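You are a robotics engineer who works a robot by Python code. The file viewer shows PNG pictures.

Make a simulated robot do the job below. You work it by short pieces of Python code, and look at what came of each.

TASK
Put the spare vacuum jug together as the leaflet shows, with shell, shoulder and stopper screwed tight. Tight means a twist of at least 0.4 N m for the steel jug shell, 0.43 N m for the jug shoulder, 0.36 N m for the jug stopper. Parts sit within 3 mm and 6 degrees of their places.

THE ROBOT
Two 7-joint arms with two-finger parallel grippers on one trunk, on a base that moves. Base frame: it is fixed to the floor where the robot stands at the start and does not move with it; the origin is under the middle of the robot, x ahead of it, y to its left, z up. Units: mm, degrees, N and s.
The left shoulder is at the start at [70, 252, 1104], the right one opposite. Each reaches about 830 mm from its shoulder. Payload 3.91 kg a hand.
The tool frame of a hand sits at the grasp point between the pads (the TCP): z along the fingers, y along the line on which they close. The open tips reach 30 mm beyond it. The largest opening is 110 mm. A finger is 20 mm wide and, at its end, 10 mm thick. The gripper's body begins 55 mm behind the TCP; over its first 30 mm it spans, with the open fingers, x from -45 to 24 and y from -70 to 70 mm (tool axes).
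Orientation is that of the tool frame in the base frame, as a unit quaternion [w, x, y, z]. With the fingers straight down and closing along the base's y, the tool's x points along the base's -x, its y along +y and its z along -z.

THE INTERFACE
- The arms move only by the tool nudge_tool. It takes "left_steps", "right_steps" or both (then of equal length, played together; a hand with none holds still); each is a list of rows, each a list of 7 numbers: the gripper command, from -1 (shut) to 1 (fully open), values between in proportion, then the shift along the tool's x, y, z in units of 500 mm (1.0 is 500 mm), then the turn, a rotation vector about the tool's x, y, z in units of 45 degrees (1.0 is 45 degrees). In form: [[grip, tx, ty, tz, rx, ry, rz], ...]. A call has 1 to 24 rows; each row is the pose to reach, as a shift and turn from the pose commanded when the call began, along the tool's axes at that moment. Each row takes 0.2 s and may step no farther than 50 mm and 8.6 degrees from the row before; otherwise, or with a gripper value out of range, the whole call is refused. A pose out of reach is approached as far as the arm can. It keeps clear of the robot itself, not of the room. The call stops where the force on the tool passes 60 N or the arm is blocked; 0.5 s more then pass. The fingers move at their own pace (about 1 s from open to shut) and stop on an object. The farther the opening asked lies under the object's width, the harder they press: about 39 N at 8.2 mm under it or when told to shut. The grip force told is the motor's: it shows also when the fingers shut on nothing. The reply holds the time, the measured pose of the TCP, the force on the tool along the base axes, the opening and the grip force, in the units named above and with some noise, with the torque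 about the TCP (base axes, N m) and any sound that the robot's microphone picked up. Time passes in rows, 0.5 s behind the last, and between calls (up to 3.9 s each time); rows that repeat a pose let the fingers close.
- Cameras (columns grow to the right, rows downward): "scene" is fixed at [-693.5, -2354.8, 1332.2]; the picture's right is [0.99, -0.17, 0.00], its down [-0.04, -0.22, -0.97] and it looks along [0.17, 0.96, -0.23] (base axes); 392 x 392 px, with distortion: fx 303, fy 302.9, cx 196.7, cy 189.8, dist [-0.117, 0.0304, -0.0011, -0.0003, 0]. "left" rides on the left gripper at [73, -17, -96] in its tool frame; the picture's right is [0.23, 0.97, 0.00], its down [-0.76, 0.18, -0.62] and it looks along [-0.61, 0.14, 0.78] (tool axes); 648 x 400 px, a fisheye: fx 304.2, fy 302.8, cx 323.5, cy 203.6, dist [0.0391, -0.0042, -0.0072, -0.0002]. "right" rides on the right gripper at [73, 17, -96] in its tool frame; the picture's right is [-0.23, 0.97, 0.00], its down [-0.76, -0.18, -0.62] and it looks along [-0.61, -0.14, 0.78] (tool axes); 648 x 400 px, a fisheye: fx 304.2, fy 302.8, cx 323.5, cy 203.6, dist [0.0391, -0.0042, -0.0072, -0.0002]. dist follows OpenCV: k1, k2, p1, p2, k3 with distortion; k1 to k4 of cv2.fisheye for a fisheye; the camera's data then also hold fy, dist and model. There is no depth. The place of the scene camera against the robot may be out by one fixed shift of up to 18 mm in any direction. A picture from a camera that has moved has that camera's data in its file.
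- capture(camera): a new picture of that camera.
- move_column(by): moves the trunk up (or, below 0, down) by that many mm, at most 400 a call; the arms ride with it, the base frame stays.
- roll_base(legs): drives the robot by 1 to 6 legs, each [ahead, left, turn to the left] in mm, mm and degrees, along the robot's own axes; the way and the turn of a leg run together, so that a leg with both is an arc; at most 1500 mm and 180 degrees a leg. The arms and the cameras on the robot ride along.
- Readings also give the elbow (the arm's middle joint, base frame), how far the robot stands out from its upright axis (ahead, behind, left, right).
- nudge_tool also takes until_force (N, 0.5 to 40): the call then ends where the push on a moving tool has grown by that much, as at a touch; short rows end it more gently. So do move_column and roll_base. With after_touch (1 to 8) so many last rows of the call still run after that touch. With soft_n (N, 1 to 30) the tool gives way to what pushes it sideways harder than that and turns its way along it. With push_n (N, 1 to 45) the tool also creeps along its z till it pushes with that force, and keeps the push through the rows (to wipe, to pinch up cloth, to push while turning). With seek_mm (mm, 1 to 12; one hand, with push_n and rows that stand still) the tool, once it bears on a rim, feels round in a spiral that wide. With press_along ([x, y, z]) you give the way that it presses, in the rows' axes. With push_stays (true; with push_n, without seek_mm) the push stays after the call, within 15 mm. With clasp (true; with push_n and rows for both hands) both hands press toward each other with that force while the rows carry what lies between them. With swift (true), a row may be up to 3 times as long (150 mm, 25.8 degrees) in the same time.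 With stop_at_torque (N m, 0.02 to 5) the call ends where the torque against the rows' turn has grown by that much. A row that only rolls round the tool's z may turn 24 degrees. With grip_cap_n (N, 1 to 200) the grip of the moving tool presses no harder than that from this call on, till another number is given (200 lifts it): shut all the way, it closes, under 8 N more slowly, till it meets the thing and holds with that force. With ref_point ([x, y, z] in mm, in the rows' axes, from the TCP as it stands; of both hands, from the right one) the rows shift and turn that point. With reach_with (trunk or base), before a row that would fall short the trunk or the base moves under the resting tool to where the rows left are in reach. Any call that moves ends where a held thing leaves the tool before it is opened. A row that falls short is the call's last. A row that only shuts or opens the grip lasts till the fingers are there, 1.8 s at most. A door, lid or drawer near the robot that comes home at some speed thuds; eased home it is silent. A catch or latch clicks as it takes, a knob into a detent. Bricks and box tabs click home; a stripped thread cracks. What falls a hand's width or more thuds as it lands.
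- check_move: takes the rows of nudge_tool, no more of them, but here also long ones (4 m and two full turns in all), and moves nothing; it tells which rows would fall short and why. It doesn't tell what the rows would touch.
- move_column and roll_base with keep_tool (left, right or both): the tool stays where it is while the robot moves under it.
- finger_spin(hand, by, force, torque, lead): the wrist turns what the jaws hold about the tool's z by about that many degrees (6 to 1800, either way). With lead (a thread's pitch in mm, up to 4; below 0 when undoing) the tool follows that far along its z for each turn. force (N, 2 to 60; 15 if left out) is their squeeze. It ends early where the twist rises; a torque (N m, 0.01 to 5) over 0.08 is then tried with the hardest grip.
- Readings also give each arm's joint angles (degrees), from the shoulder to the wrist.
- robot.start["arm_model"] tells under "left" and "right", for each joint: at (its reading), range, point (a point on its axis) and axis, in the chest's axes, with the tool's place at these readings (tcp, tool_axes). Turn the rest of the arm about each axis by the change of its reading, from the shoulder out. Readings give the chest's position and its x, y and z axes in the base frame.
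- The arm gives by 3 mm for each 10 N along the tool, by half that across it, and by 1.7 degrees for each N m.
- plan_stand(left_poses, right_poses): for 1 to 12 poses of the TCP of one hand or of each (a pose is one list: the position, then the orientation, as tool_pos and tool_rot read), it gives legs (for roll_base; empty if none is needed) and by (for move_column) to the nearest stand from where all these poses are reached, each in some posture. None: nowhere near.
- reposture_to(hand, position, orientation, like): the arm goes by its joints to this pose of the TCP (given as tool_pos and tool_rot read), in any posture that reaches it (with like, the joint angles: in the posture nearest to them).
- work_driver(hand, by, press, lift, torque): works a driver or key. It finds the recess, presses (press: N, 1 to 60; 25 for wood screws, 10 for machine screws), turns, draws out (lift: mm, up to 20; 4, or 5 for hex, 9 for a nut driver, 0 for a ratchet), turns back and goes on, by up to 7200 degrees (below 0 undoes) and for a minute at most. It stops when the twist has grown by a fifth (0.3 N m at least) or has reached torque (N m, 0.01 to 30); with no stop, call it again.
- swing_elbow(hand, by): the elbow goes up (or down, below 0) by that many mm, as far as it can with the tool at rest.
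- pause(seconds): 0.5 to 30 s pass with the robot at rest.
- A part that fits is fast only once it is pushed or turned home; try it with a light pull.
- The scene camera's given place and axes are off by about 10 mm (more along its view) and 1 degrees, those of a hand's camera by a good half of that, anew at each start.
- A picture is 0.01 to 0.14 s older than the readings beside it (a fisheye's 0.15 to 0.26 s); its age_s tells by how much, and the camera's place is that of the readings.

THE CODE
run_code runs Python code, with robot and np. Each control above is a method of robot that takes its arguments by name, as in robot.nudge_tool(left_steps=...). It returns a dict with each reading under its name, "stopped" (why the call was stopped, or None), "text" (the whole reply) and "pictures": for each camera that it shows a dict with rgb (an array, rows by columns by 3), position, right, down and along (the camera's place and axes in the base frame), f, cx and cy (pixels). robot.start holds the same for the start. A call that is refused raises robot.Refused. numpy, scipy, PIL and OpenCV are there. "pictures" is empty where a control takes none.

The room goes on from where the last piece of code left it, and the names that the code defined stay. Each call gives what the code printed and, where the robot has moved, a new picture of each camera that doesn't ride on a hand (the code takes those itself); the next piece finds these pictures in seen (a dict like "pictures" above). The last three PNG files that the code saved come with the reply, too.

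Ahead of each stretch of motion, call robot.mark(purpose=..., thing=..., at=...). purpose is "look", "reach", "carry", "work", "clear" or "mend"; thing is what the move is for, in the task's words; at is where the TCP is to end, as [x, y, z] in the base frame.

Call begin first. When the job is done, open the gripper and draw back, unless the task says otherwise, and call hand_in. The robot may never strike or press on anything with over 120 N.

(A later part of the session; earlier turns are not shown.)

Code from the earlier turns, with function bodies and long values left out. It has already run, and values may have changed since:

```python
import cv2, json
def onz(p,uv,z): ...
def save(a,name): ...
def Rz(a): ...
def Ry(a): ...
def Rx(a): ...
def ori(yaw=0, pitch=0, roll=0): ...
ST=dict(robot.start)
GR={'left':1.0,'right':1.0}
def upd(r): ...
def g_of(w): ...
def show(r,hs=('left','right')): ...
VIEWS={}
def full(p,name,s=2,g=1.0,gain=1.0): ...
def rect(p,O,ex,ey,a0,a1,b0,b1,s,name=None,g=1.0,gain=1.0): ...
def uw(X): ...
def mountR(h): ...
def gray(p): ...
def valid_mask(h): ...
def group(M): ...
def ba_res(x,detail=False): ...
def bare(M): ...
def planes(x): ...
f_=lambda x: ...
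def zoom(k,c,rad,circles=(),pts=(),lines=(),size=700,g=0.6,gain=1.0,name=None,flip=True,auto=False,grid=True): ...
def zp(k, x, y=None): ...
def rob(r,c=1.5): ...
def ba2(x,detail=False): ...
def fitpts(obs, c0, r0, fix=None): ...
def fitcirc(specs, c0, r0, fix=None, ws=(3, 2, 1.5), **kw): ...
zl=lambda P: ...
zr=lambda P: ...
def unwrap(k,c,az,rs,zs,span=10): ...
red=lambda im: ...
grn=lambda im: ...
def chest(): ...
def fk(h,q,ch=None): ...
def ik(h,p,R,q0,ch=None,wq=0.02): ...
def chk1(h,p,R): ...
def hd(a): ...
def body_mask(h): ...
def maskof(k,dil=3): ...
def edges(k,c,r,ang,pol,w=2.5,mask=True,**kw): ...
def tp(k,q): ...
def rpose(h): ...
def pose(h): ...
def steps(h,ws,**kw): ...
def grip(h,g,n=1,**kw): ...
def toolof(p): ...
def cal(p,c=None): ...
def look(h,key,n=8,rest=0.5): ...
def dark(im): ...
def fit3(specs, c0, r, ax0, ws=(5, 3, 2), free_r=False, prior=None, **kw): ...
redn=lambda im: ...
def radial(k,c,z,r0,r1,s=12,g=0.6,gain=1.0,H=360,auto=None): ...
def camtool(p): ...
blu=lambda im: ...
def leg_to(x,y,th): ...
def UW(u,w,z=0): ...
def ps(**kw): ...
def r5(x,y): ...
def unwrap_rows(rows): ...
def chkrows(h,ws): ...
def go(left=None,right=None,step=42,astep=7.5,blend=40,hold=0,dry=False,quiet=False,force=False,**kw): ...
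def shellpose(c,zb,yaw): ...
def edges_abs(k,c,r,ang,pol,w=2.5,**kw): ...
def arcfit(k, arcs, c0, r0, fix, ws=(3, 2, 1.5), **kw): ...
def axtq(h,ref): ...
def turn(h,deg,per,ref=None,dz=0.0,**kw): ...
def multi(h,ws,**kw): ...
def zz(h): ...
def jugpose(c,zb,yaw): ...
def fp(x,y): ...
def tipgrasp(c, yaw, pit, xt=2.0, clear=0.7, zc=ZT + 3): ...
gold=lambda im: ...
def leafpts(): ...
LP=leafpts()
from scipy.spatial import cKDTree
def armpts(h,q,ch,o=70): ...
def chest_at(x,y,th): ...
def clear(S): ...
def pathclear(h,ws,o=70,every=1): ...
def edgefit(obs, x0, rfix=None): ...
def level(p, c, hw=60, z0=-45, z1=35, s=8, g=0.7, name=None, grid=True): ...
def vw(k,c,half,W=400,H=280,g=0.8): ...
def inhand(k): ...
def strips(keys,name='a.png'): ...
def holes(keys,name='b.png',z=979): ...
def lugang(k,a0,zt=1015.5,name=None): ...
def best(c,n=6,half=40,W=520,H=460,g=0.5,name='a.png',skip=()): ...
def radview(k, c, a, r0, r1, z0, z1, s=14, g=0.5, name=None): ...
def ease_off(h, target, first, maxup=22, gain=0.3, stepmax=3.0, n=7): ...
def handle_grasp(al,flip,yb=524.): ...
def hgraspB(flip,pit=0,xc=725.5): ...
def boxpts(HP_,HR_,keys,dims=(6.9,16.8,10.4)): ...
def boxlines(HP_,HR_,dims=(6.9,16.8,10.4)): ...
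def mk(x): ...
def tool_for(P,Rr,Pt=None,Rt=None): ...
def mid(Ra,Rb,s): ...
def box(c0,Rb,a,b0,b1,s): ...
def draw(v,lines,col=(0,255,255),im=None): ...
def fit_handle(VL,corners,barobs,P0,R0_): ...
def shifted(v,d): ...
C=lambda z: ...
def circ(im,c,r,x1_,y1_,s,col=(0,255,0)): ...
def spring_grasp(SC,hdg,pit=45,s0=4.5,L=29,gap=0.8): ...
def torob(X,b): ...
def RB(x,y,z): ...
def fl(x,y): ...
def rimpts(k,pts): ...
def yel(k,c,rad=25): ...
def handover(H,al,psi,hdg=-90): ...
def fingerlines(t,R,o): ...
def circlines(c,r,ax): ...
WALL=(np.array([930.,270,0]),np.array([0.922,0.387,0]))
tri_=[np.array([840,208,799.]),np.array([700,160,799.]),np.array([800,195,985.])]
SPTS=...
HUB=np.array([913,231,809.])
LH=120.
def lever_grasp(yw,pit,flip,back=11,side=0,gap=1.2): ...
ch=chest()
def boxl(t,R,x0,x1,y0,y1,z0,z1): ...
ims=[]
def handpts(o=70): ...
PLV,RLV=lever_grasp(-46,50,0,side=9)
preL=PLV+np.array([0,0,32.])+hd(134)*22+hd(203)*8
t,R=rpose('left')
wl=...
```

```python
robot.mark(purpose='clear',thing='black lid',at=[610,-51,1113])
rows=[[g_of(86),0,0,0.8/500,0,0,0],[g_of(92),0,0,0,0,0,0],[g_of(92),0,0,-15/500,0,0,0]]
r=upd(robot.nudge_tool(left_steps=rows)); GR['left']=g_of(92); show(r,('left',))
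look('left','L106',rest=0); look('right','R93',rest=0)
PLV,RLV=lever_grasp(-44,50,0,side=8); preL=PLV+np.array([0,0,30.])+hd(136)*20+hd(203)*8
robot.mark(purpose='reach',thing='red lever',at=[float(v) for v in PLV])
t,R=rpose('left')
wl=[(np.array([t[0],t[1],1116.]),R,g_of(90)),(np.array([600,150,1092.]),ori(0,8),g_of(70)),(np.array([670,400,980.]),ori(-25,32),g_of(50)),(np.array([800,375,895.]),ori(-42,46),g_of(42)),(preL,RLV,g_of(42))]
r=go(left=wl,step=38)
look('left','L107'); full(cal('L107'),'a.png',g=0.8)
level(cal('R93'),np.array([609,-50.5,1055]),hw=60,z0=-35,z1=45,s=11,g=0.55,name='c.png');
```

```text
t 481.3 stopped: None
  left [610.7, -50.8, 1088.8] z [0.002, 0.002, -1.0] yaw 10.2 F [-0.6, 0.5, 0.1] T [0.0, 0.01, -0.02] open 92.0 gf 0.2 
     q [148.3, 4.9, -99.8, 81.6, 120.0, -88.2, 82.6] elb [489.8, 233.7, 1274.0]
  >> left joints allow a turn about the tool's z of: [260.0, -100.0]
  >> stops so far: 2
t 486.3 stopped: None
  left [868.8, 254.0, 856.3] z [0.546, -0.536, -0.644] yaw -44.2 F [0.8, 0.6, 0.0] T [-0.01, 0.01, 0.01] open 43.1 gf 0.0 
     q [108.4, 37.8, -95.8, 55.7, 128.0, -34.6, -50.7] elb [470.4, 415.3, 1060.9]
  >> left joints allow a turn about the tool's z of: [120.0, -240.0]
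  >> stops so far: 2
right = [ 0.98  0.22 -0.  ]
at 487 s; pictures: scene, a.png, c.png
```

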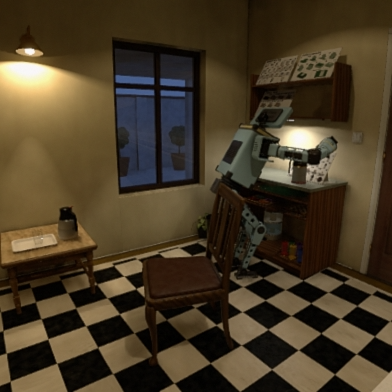

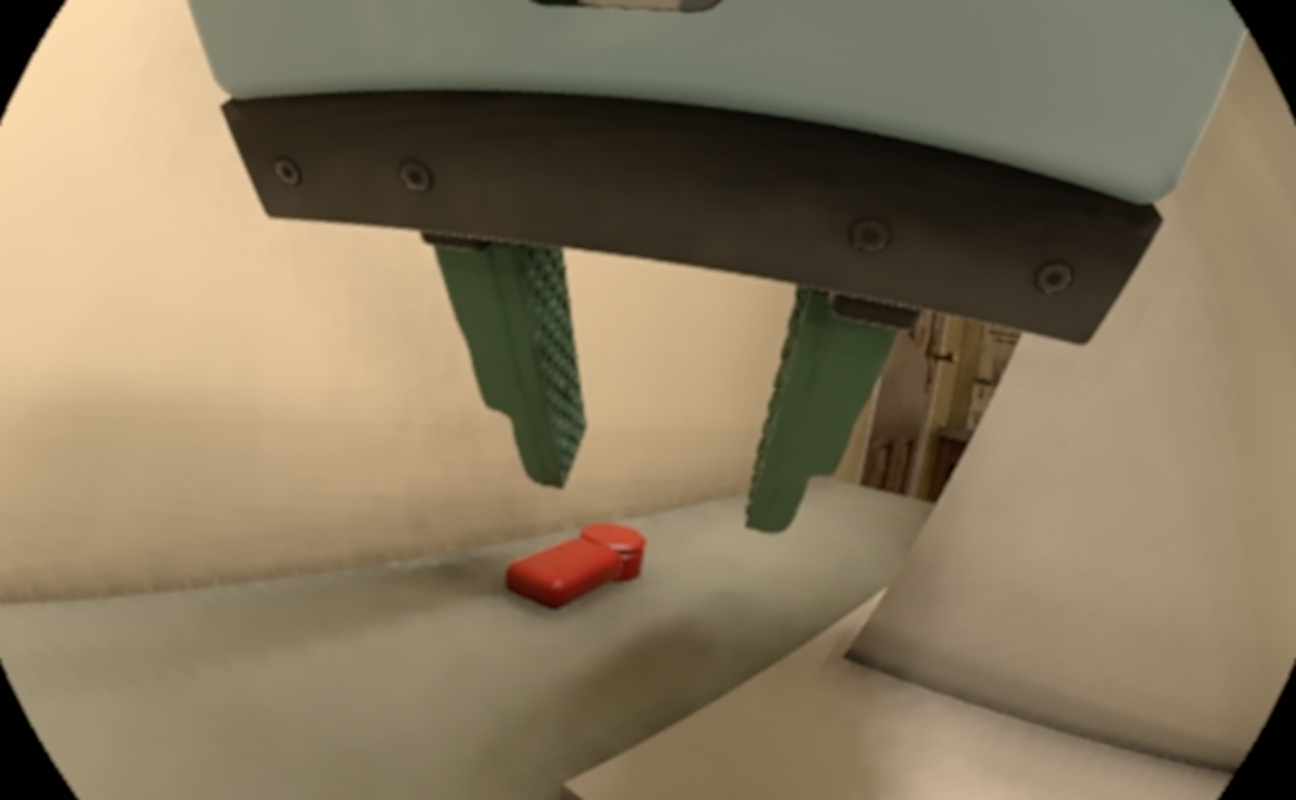

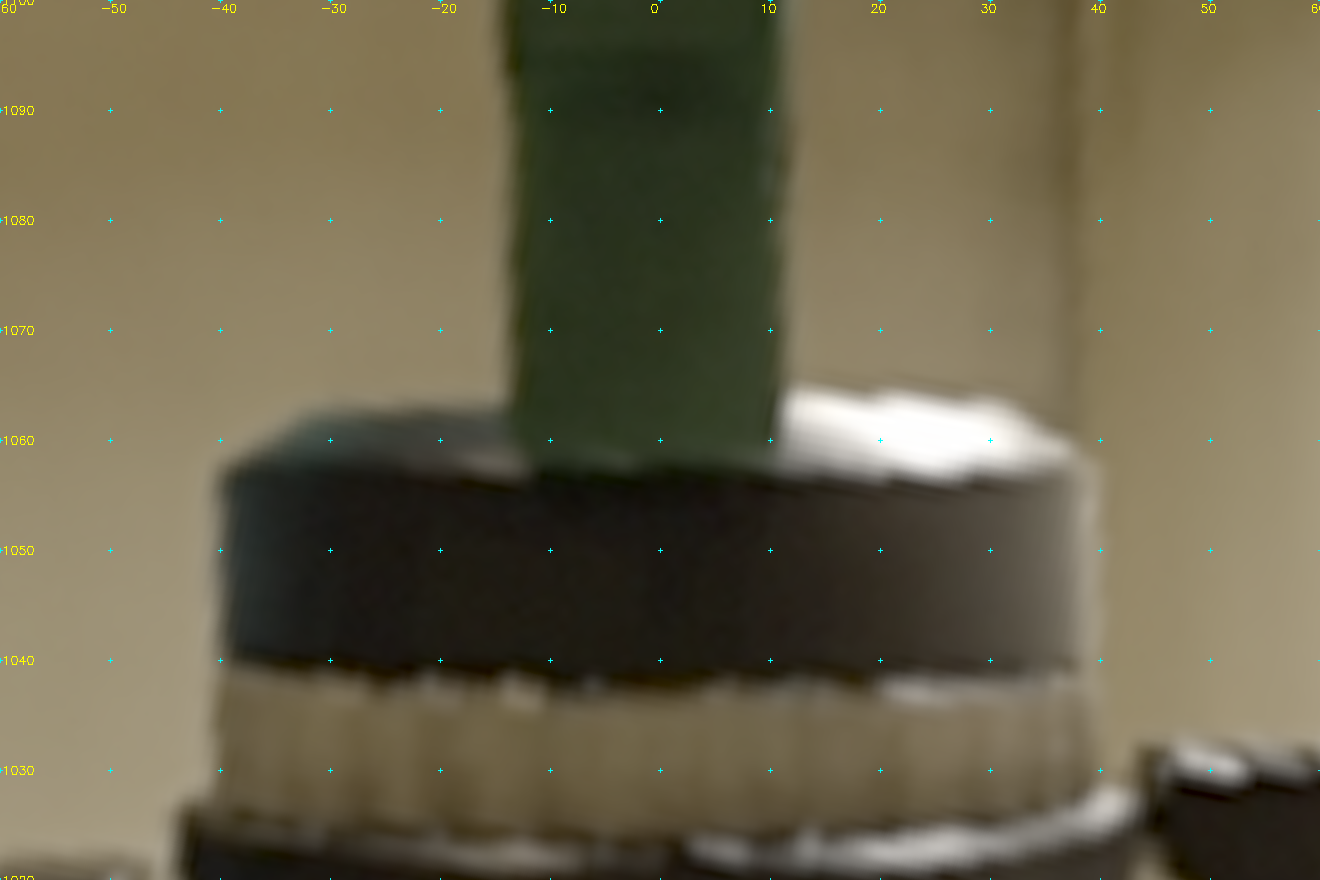

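```python
VL={k:vw(k,np.array([906,245,805.]),30,W=780,H=560,g=0.8) for k in ('L107','L72','L73','L7')}
def lever_lines(P,hdg,tilt,rh=8.9,hh=10.5,wa=7.8,z0=3.8,z1=9.6,La=40,roll=0):
    # P: centre of the hub's underside; arm along heading hdg, its end lower by tilt
    R=Rz(hdg)@Ry(tilt)@Rx(roll); L=[circ(P+R[:,2]*z,rh,np.arange(0,361,15.),R[:,2]) for z in (0,hh)]
    return L+boxl(P,R,5,La,-wa,wa,z0,z1)
Ls=lever_lines(np.array([913.8,230.5,800.2]),120,6)
ims=[draw(v,Ls) for v in VL.values()]; save(np.vstack([np.hstack(ims[:2]),np.hstack(ims[2:])]),'a.png')
Wp=np.array([onz(cal('L107'),fl(*q),799.5) for q in ((20,603),(200,588),(400,565),(500,545),(700,502))]); print(Wp.round(1),((Wp-WALL[0])@WALL[1]).round(1))
```

```text
[[886.8 376.  799.5]
 [902.7 339.  799.5]
 [921.7 288.8 799.5]
 [938.9 253.2 799.5]
 [999.7 120.  799.5]] [ 1.1  1.5 -0.4  1.7  6.2]
at 487 s; pictures: a.png
```

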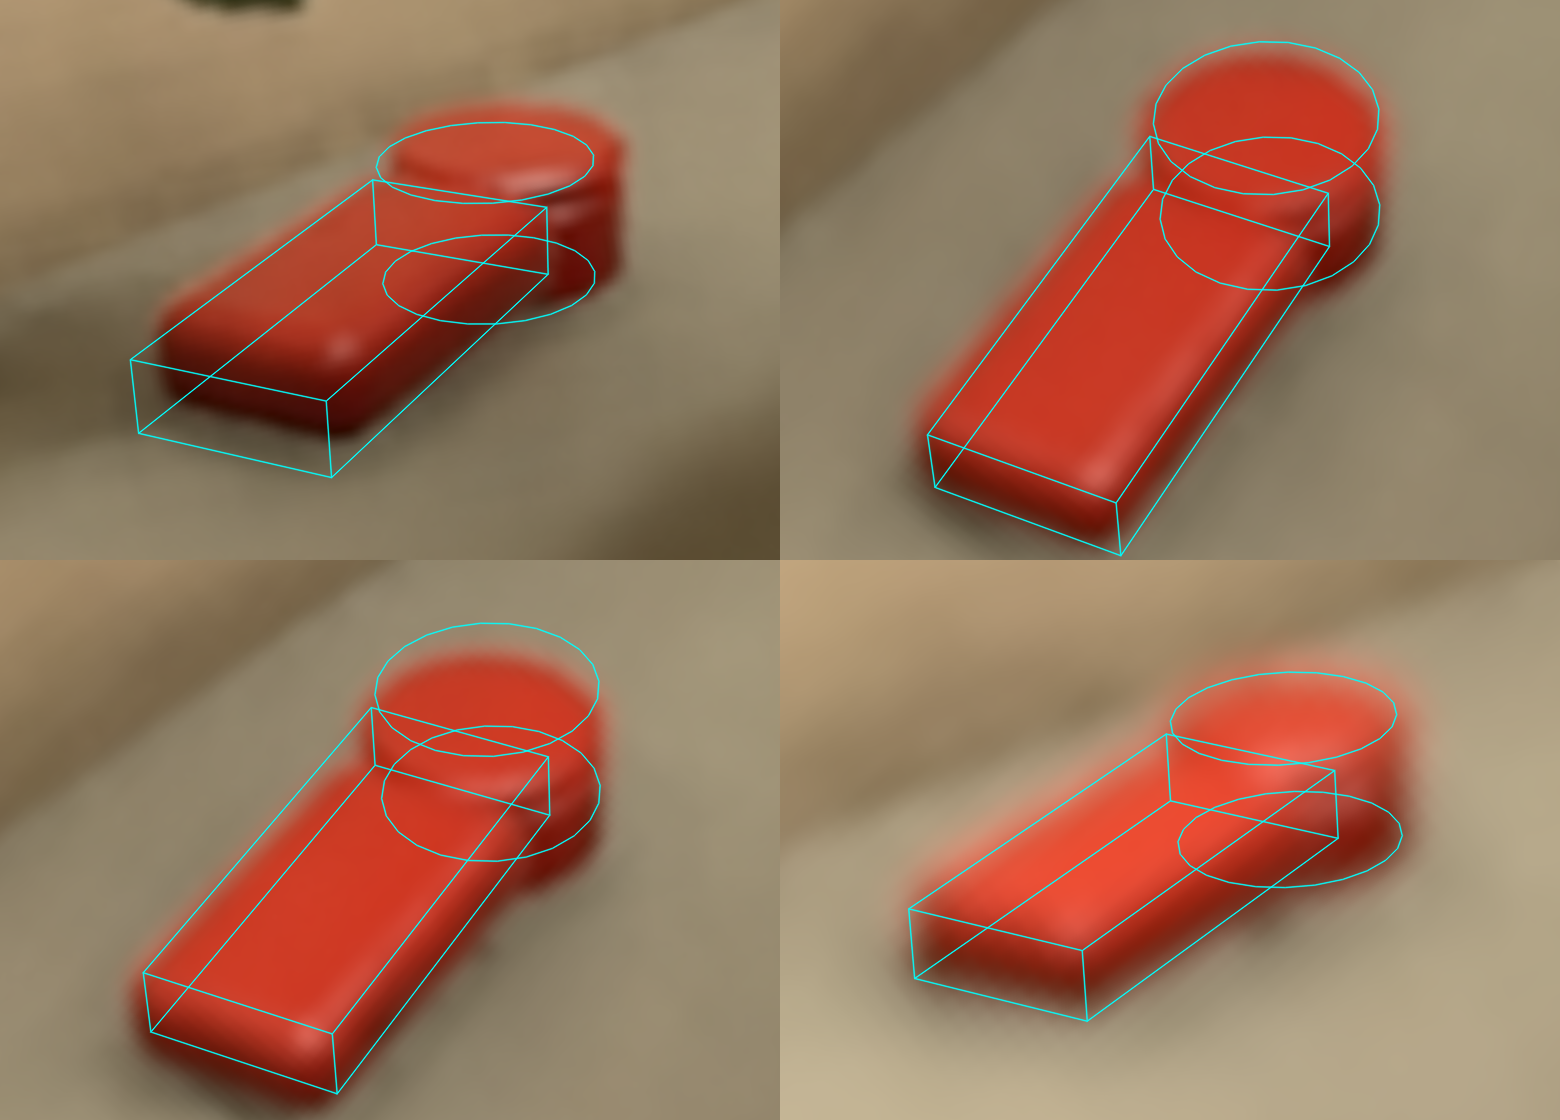

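```python
HUB=np.array([912.2,229.6,810.])
PLV,RLV=lever_grasp(-44,50,0,back=12,side=7.5,gap=2.0); print(PLV)
r=go(left=[(PLV+np.array([0,0,15.])+hd(136)*3,RLV,g_of(43)),(PLV,RLV,g_of(43))],step=12,blend=10,until_force=3)
look('left','L108'); full(cal('L108'),'a.png',g=0.8); print(ST['left_tool_pos'],ST['left_ft_force'])
t,R=toolof(VIEWS['L108'])
v=vw('L108',np.array([900,240,806.]),38,W=1100,H=700,g=0.8); save(draw(v,lever_lines(np.array([912.4,229.3,801.5]),120,4,rh=9.4,wa=8.2,z0=3,z1=9.6,La=39)+fingerlines(t,R,ST['left_opening'])),'b.png')
```

```text
[889.31 245.87 828.83]
t 488.9 stopped: None
  left [888.7, 247.5, 829.6] z [0.549, -0.534, -0.643] yaw -44.0 F [-1.2, 0.4, 0.3] T [-0.01, -0.02, -0.01] open 43.1 gf 0.1 
     q [104.0, 30.4, -90.8, 42.4, 130.1, -38.1, -58.4] elb [487.3, 377.2, 1034.7]
  >> left joints allow a turn about the tool's z of: [120.0, -240.0]
  >> stops so far: 2
[888.7, 247.7, 829.2] [-0.1, 0.5, -1.3]
at 489 s; pictures: scene, a.png, b.png
```

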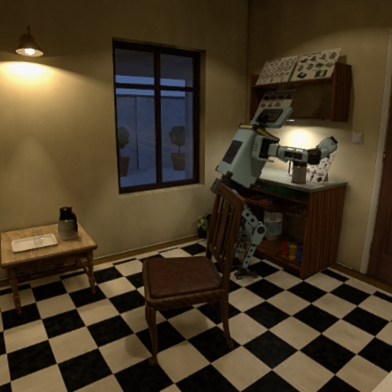

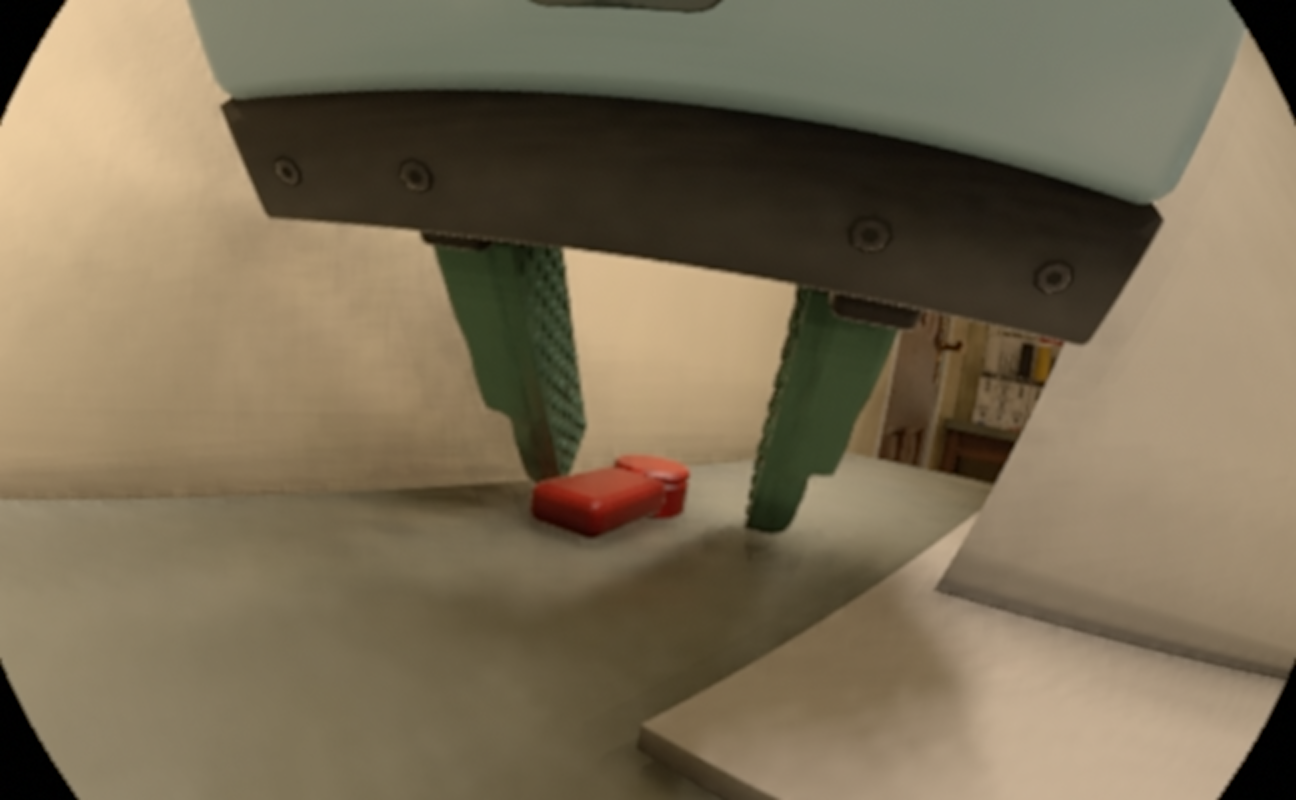

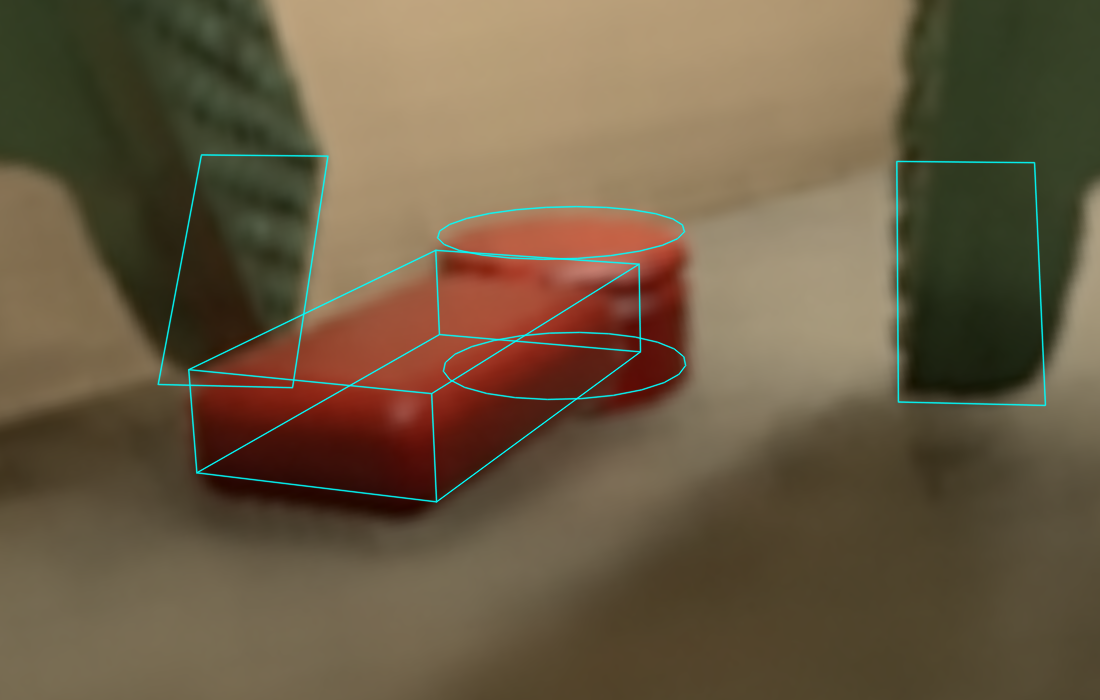

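```python
R=rpose('left')[1]; d=R.T@(np.array([0,0,-2.0])+hd(-44)*1.0)/500
rows=[[g_of(o),*map(float,d),0,0,0] for o in (43,38,33,28,23,18)]+[[-1,*map(float,d),0,0,0]]*3
r=upd(robot.nudge_tool(left_steps=rows)); GR['left']=-1; show(r,('left',))
look('left','L109',rest=0); t,R=toolof(VIEWS['L109'])
v=vw('L109',t+R@np.array([5,0,26.]),38,W=1100,H=700,g=0.8); save(draw(v,fingerlines(t,R,ST['left_opening'])),'b.png')
```

```text
t 491.9 stopped: None
  left [889.4, 246.6, 827.7] z [0.55, -0.528, -0.647] yaw -44.0 F [0.2, -0.5, 0.6] T [-0.04, 0.0, 0.01] open 16.9 gf 39.1 
     q [104.0, 30.0, -91.0, 42.1, 129.7, -37.8, -58.3] elb [488.5, 374.2, 1031.5]
  >> left joints allow a turn about the tool's z of: [110.0, -240.0]
  >> stops so far: 2
at 492 s; pictures: scene, b.png
```

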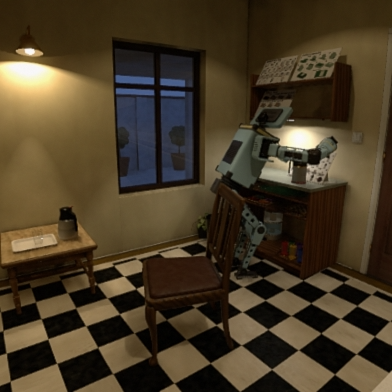

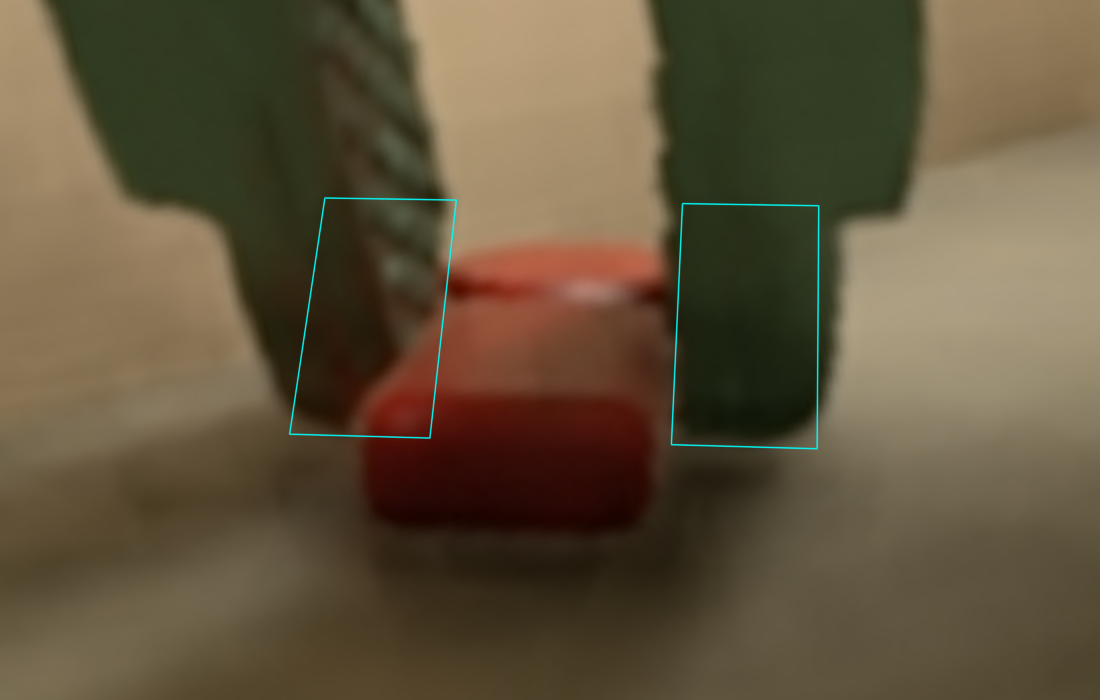

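```python
t9,R9=toolof(VIEWS['L109']); C1=t9+R9@np.array([10.5,0,30]); Ph=C1+hd(-44)*12.5; Ph[2]=800.3; print(C1,Ph)
v=vw('L109',t9+R9@np.array([5,0,26.]),26,W=1100,H=600,g=0.8); save(draw(v,lever_lines(Ph,136,4,rh=9.4,wa=8.4,z0=3,z1=9.6,La=39)),'b.png')
def strip(k,z,c,h0=15):
    im=rect(cal(k),np.array([c[0],c[1],z]),hd(h0),hd(h0+90),-125,95,-30,30,7,g=0.45).copy()
    cv2.line(im,(0,210),(1540,210),(0,255,255),1)
    for a in range(-120,91,20): cv2.drawMarker(im,(int((a+125)*7),210),(0,255,255),cv2.MARKER_CROSS,8,1); cv2.putText(im,str(a),(int((a+125)*7)-12,14),0,0.45,(255,255,0),1)
    cv2.putText(im,'%s z=%d'%(k,z),(5,410),0,0.6,(0,255,255),1); return im
save(np.vstack([strip('R85',1019.5,(608.9,-51.0)),strip('R85',1031,(608.9,-51.0)),strip('L106',1019.5,(610.3,-51.3))]),'a.png')
```

```text
[901.03 235.48 800.29] [910.03 226.8  800.3 ]
at 492 s; pictures: b.png, a.png
```

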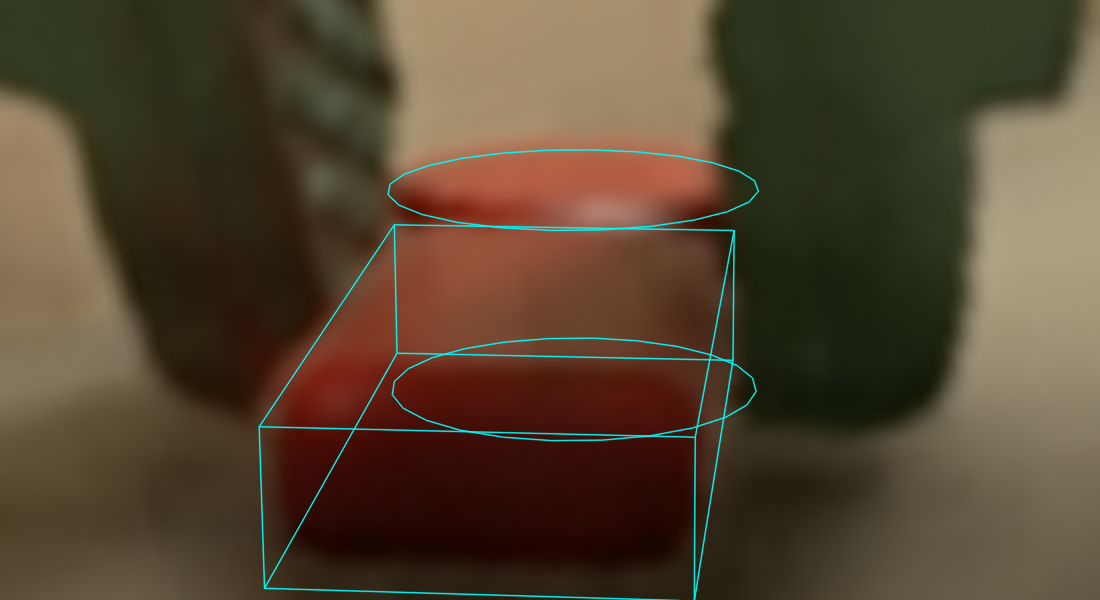

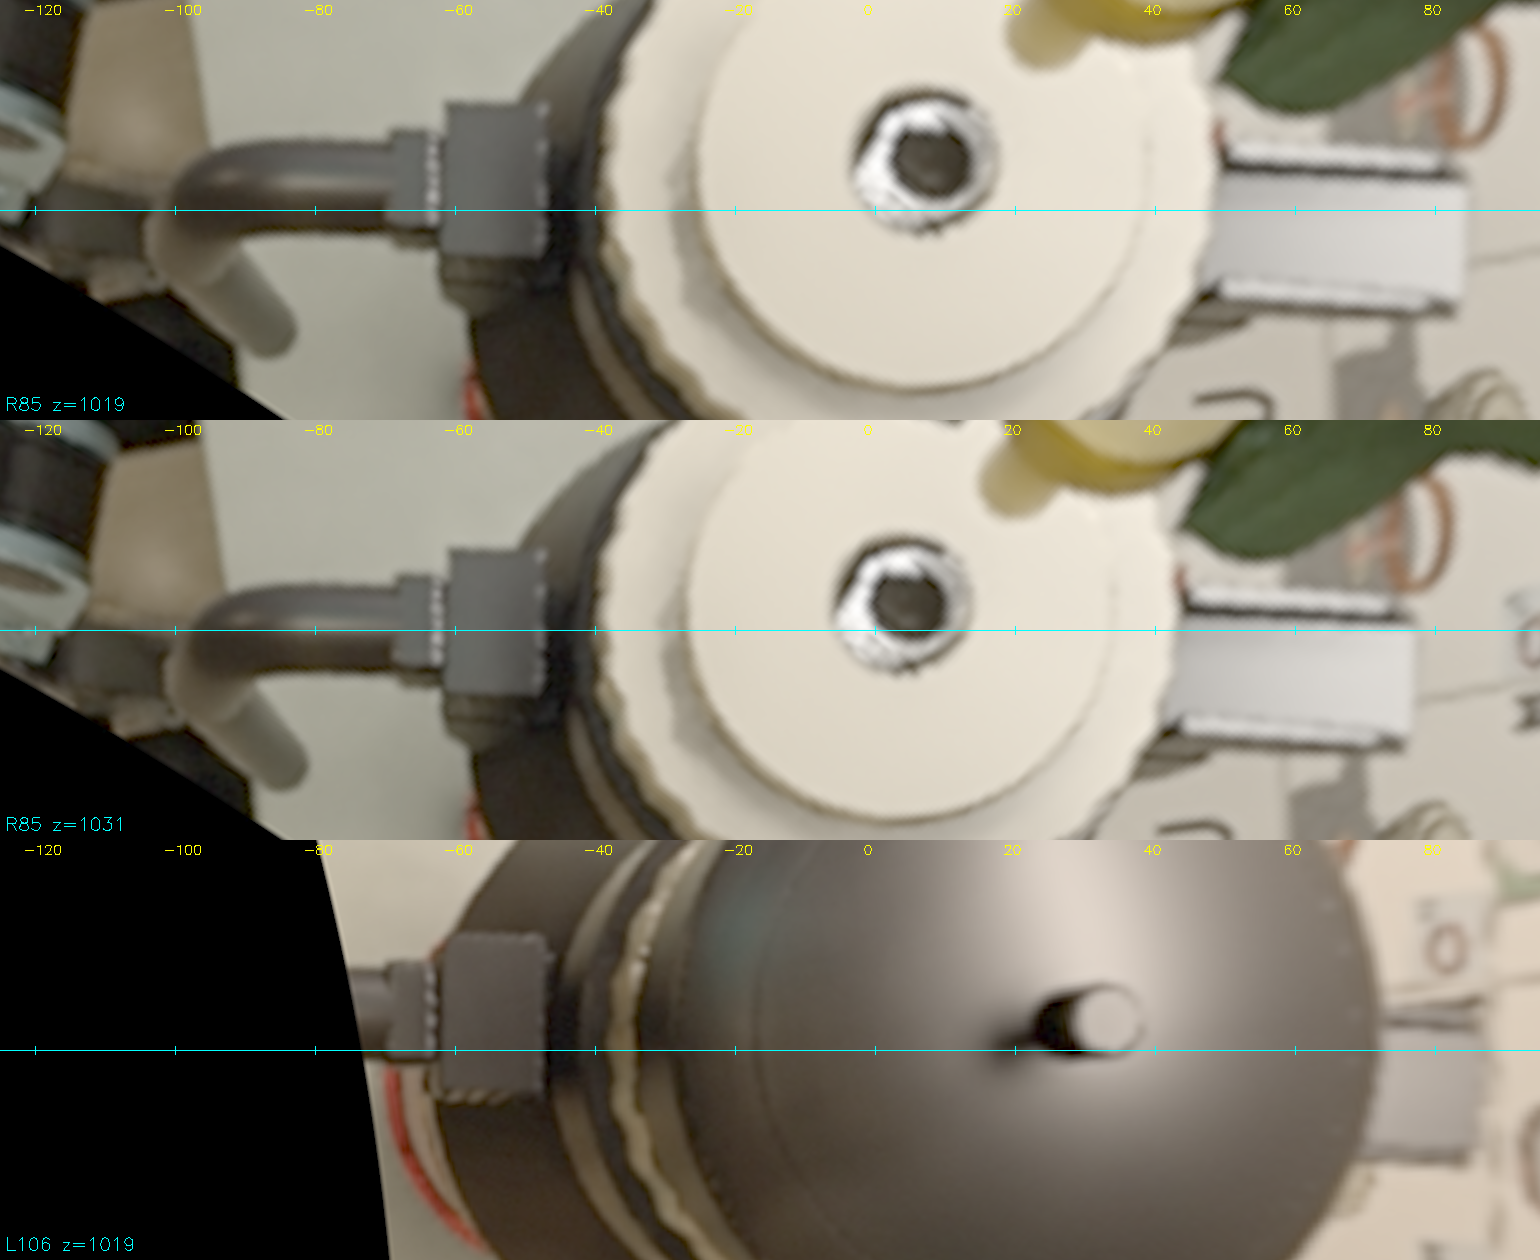

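```python
def strip2(k,z,c,h0,r0,r1,s=12,hw=22):
    im=rect(cal(k),np.array([c[0],c[1],z]),hd(h0),hd(h0+90),r0,r1,-hw,hw,s,g=0.42).copy()
    for b in (-10,0,10): cv2.line(im,(0,int((hw-b)*s)),(im.shape[1],int((hw-b)*s)),(0,255,255),1)
    cv2.putText(im,'%s z=%d h=%.1f'%(k,z,h0),(5,20),0,0.6,(0,255,255),1); return im
rows_=[]
for k,c,h0 in (('R70',(607.2,-50.0),15.7),('L78',(607.8,-49.6),15.7),('R87',(607.8,-51.1),11),('R85',(608.9,-51.0),11),('L104',(609.7,-51.4),11)):
    rows_.append(np.hstack([strip2(k,1020,c,h0,-105,-35,s=9,hw=17),strip2(k,1031,c,h0,35,95,s=9,hw=17)]))
save(np.vstack(rows_),'a.png')
```

```text
at 492 s; pictures: a.png
```

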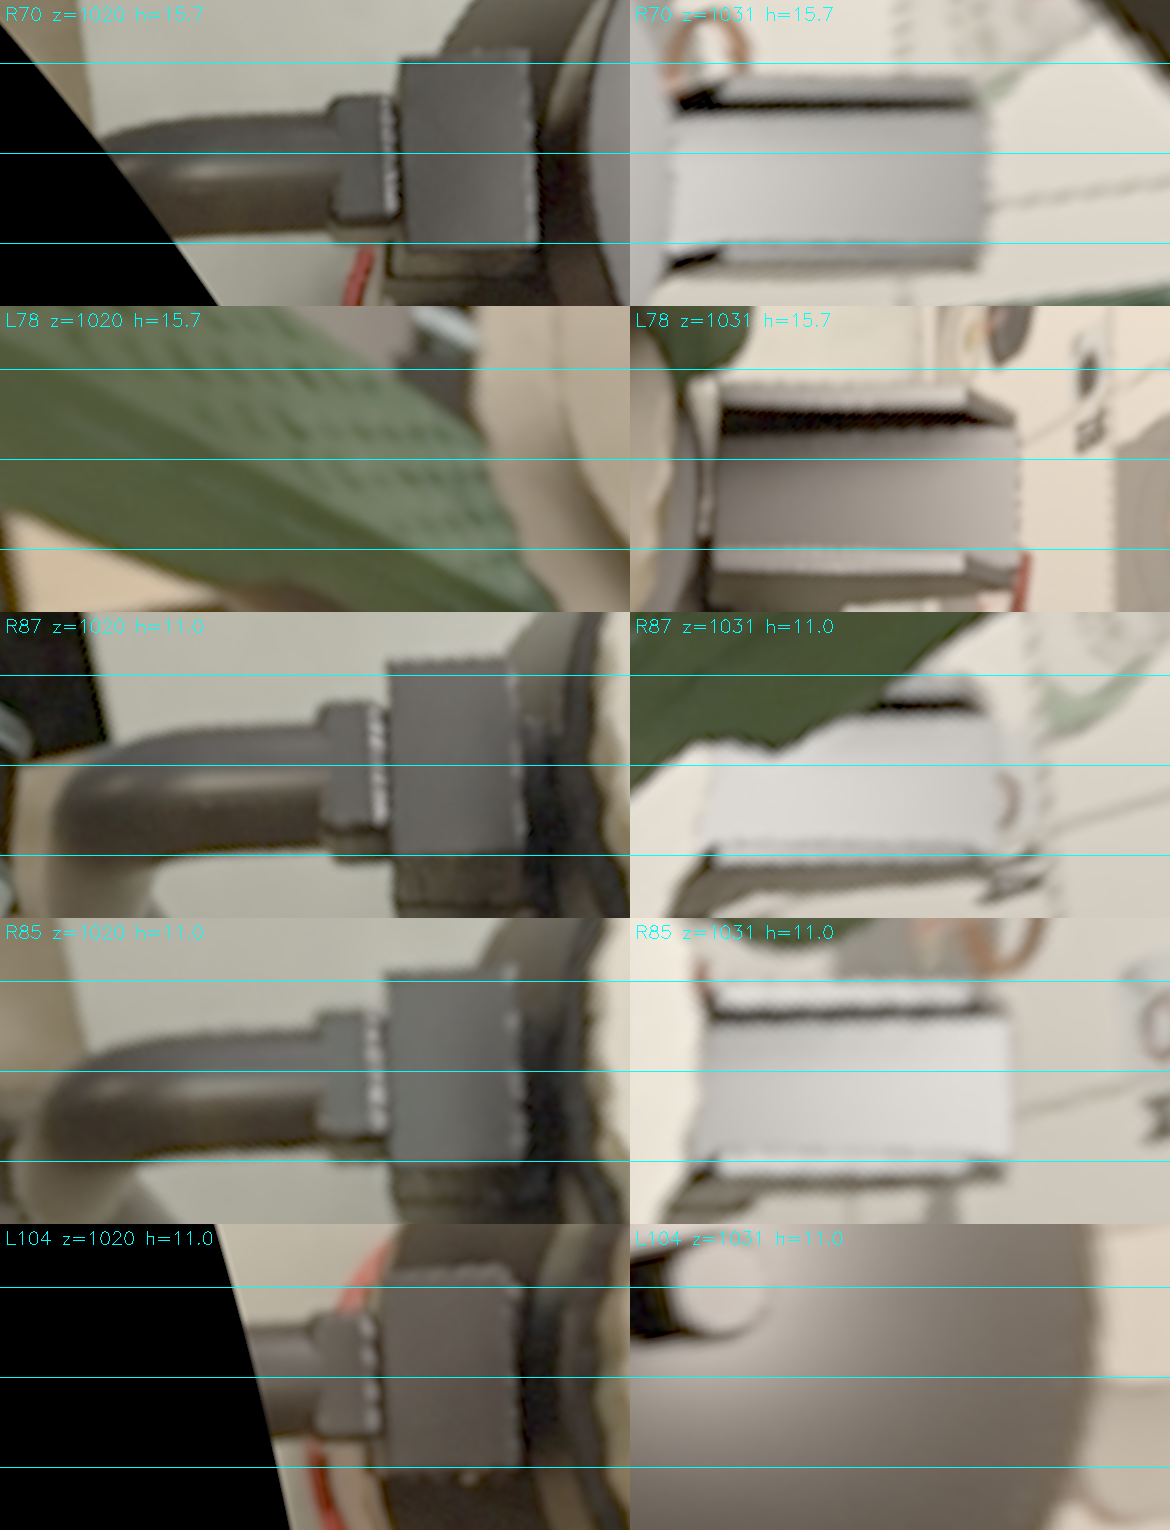

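```python
HUBT=R9.T@(Ph-t9); LVR=R9.T@Rz(136); print(HUBT)
RLP=ori(10.3,50); pj=np.array([610.0,-51.3,1077.])-RLP@HUBT; print(pj)
robot.mark(purpose='carry',thing='red lever',at=[float(v) for v in pj])
t,R=rpose('left')
wl=[(t+np.array([0,0,30.])+hd(136)*14+hd(203)*8,RLV,-1),(np.array([800,375,897.]),ori(-42,48),-1),(np.array([670,400,985.]),ori(-28,48),-1),(np.array([590,200,1100.]),ori(-8,48),-1),(pj+np.array([0,30,18.]),RLP,-1),(pj,RLP,-1)]
pathclear('left',wl,every=2); go(left=wl,dry=True);
```

```text
[ 2.41  0.01 39.53]
[ 581.73  -56.45 1104.25]
[879. 251. 845.] [ 29.  15.  19. 296.] [106.  34. -93.  50. 128. -36. -54.] 0.0
[838. 310. 876.] [ 51.  30.  50. 324.] [110.  48. -96.  64. 126. -37. -49.] 0.0
[793. 371. 902.] [ 88.  49.  76. 361.] [113.  59. -96.  74. 124. -39. -47.] 0.0
[728. 389. 946.] [111. 108. 119. 357.] [ 122.   74. -100.   95.  109.  -37.  -25.] 0.0
[666. 383. 993.] [119. 173. 166. 342.] [128.  85. -98. 113.  91. -42.   0.] 0.0
[ 638.  319. 1032.] [108. 223. 205. 283.] [132.  83. -95. 127.  74. -52.  30.] 0.0
[ 611.  253. 1070.] [136. 271. 243. 231.] [137.  74. -91. 137.  68. -67.  55.] 0.0
[ 590.  182. 1100.] [182. 317. 274. 179.] [142.  58. -89. 140.  68. -82.  77.] 0.0
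[ 586.  103. 1110.] [207. 328. 281. 119.] [145.  37. -89. 135.  68. -93.  96.] 0.0
[ 584.   22. 1117.] [231. 334. 281.  91.] [ 147.   18.  -89.  125.   70. -100.  108.] 0.0
[ 582.  -44. 1111.] [245. 356. 281.  85.] [ 147.    5.  -90.  114.   71. -104.  114.] 0.0
[ 582.  -56. 1104.] [244. 359. 278.  77.] [ 146.    2.  -91.  112.   71. -103.  115.] 0.0
22 rows: every row is in reach
at 492 s; pictures: scene
```

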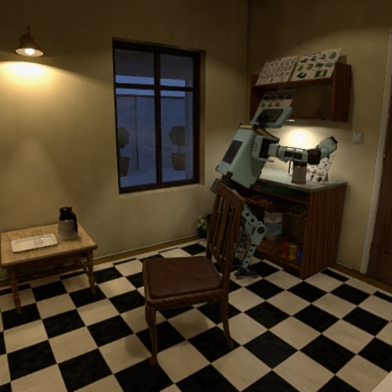

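```python
wl=[(t+np.array([0,0,30.])+hd(136)*14+hd(203)*8,RLV,-1),(np.array([800,375,897.]),ori(-42,48),-1),(np.array([675,400,985.]),ori(-28,42),-1),(np.array([610,200,1100.]),ori(-8,42),-1),(pj+np.array([0,30,18.]),RLP,-1),(pj,RLP,-1)]
r=go(left=wl,step=36)
look('left','L110'); look('right','R94',rest=0)
full(cal('L110'),'a.png',g=0.7)
radview('R94',(610,-51.3),10.3,-55,45,1045,1105,s=14,g=0.6,name='c.png')
level(cal('L110'),np.array([610,-51.3,1070]),hw=45,z0=-30,z1=35,s=13,g=0.7,name='b.png');
```

```text
t 497.7 stopped: None
  left [582.8, -56.7, 1105.3] z [0.755, 0.131, -0.643] yaw 10.0 F [-0.7, -0.3, 0.3] T [-0.01, -0.02, 0.01] open 16.8 gf 39.0 
     q [151.9, 2.1, -95.8, 112.0, 74.8, -96.5, 116.6] elb [477.9, 219.0, 1293.6]
  >> left joints allow a turn about the tool's z of: [290.0, -60.0]
  >> stops so far: 2
right = [ 0.27 -0.96  0.  ]
at 498 s; pictures: scene, a.png, c.png, b.png
```

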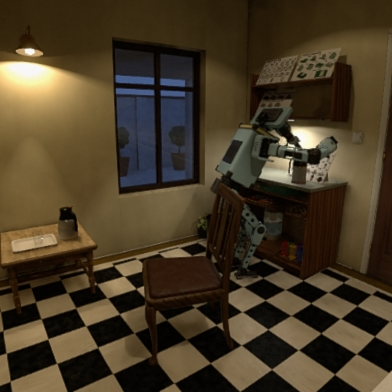

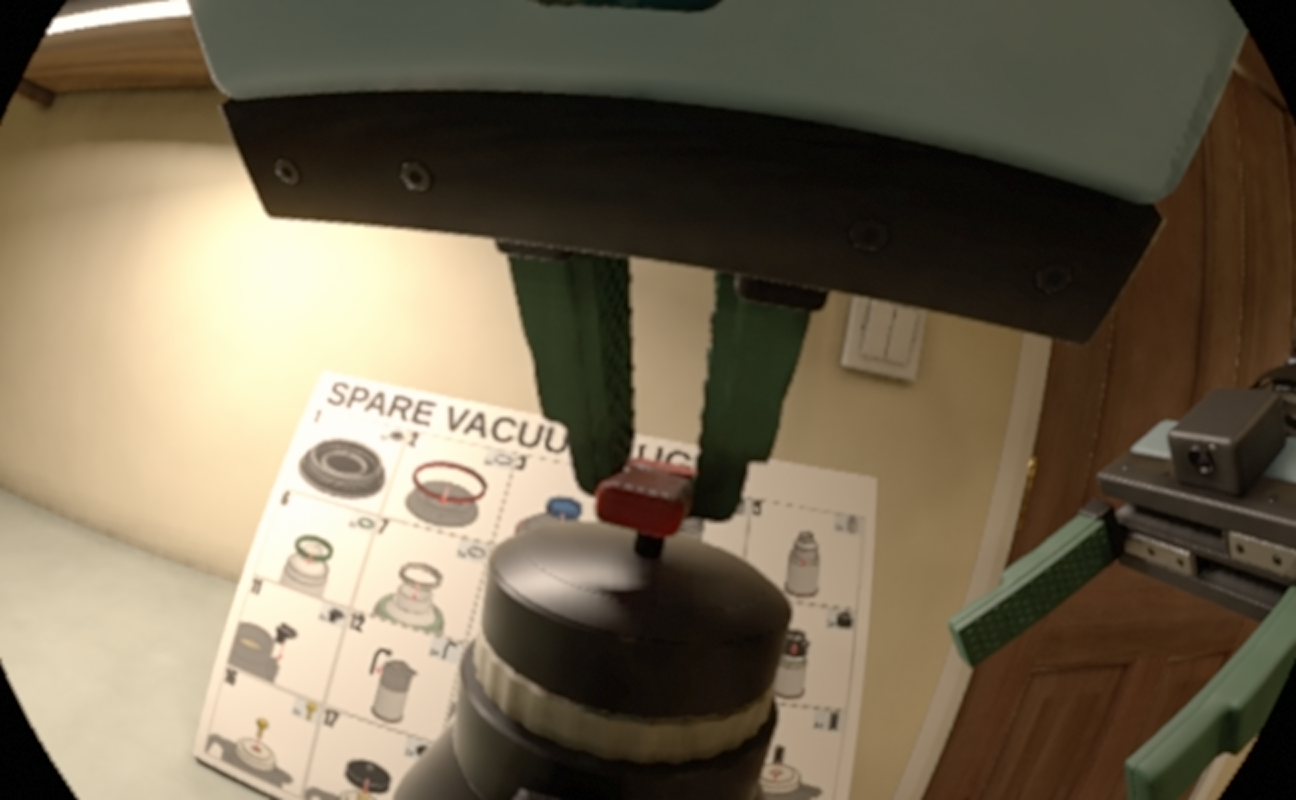

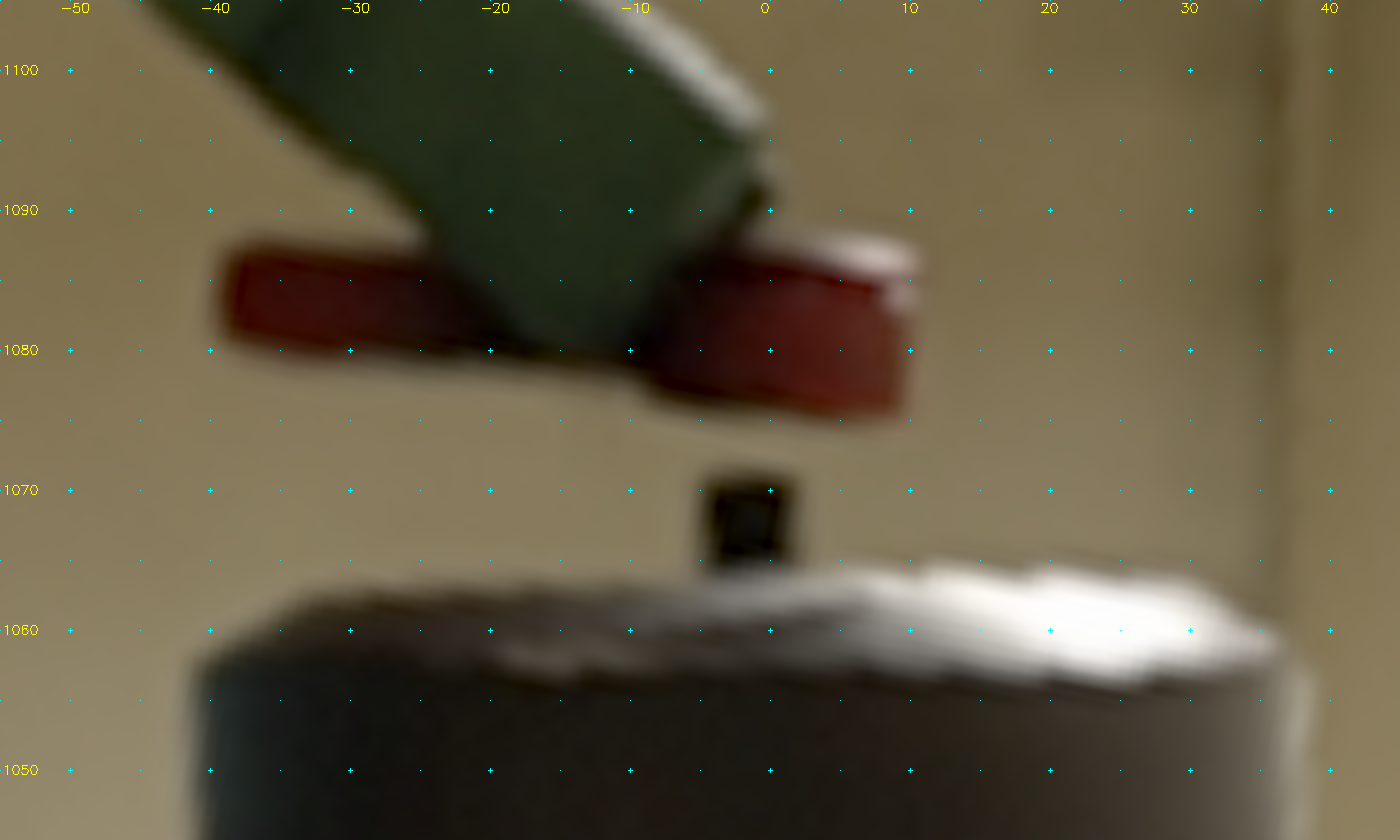

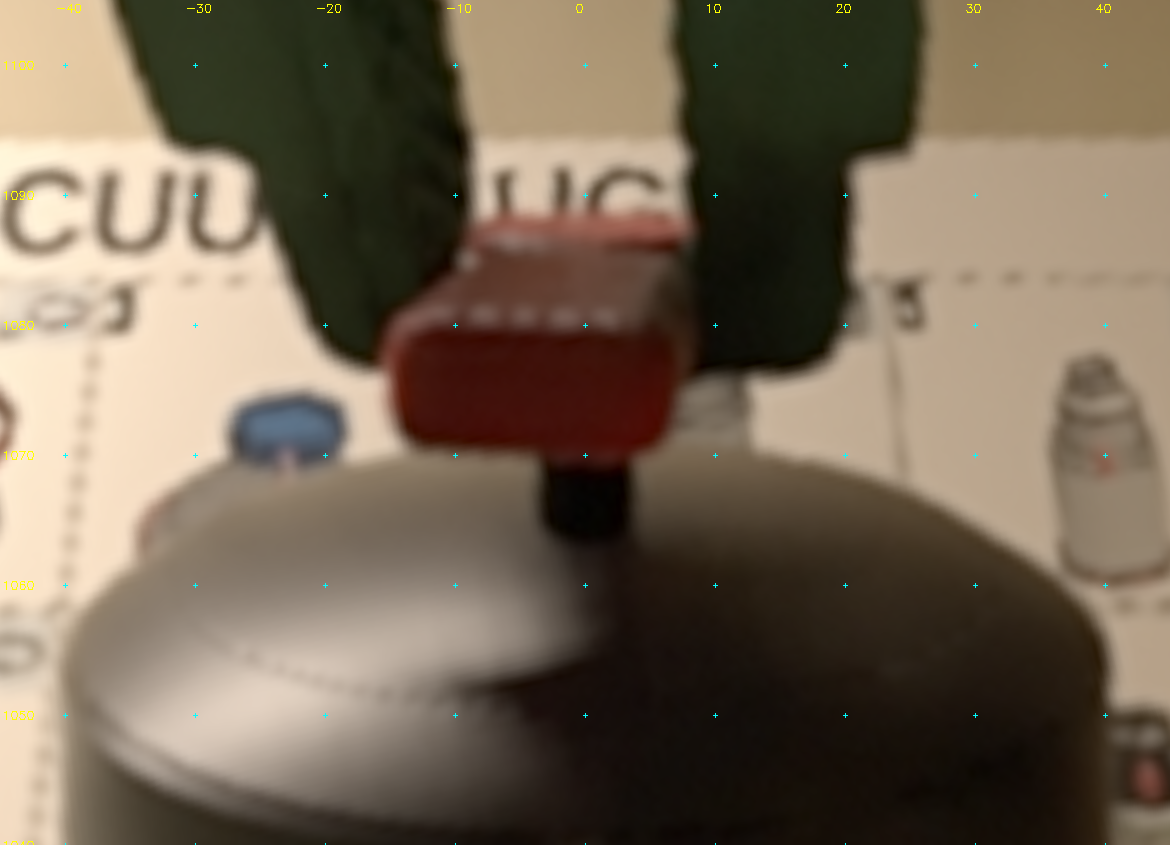

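```python
t,R=toolof(VIEWS['L110']); Pk=t+R@HUBT; print(Pk, t)
p=cal('L110'); ex=np.array([0.27,-0.96,0])
v=vw('L110',np.array([600,-53,1076.]),24,W=1100,H=700,g=0.7)
Ls=lever_lines(Pk+np.array([0,0,-1.5]),190.0,-4,rh=9.4,hh=11,wa=8.4,z0=2.4,z1=9.4,La=39)+[circ(np.array([610,-51.3,z]),3.6,np.arange(0,361,20.)) for z in (1064.5,1071)]
save(draw(v,Ls),'b.png')
```

```text
[ 610.91  -51.53 1078.02] [ 582.6  -56.3 1105.3]
at 498 s; pictures: b.png
```

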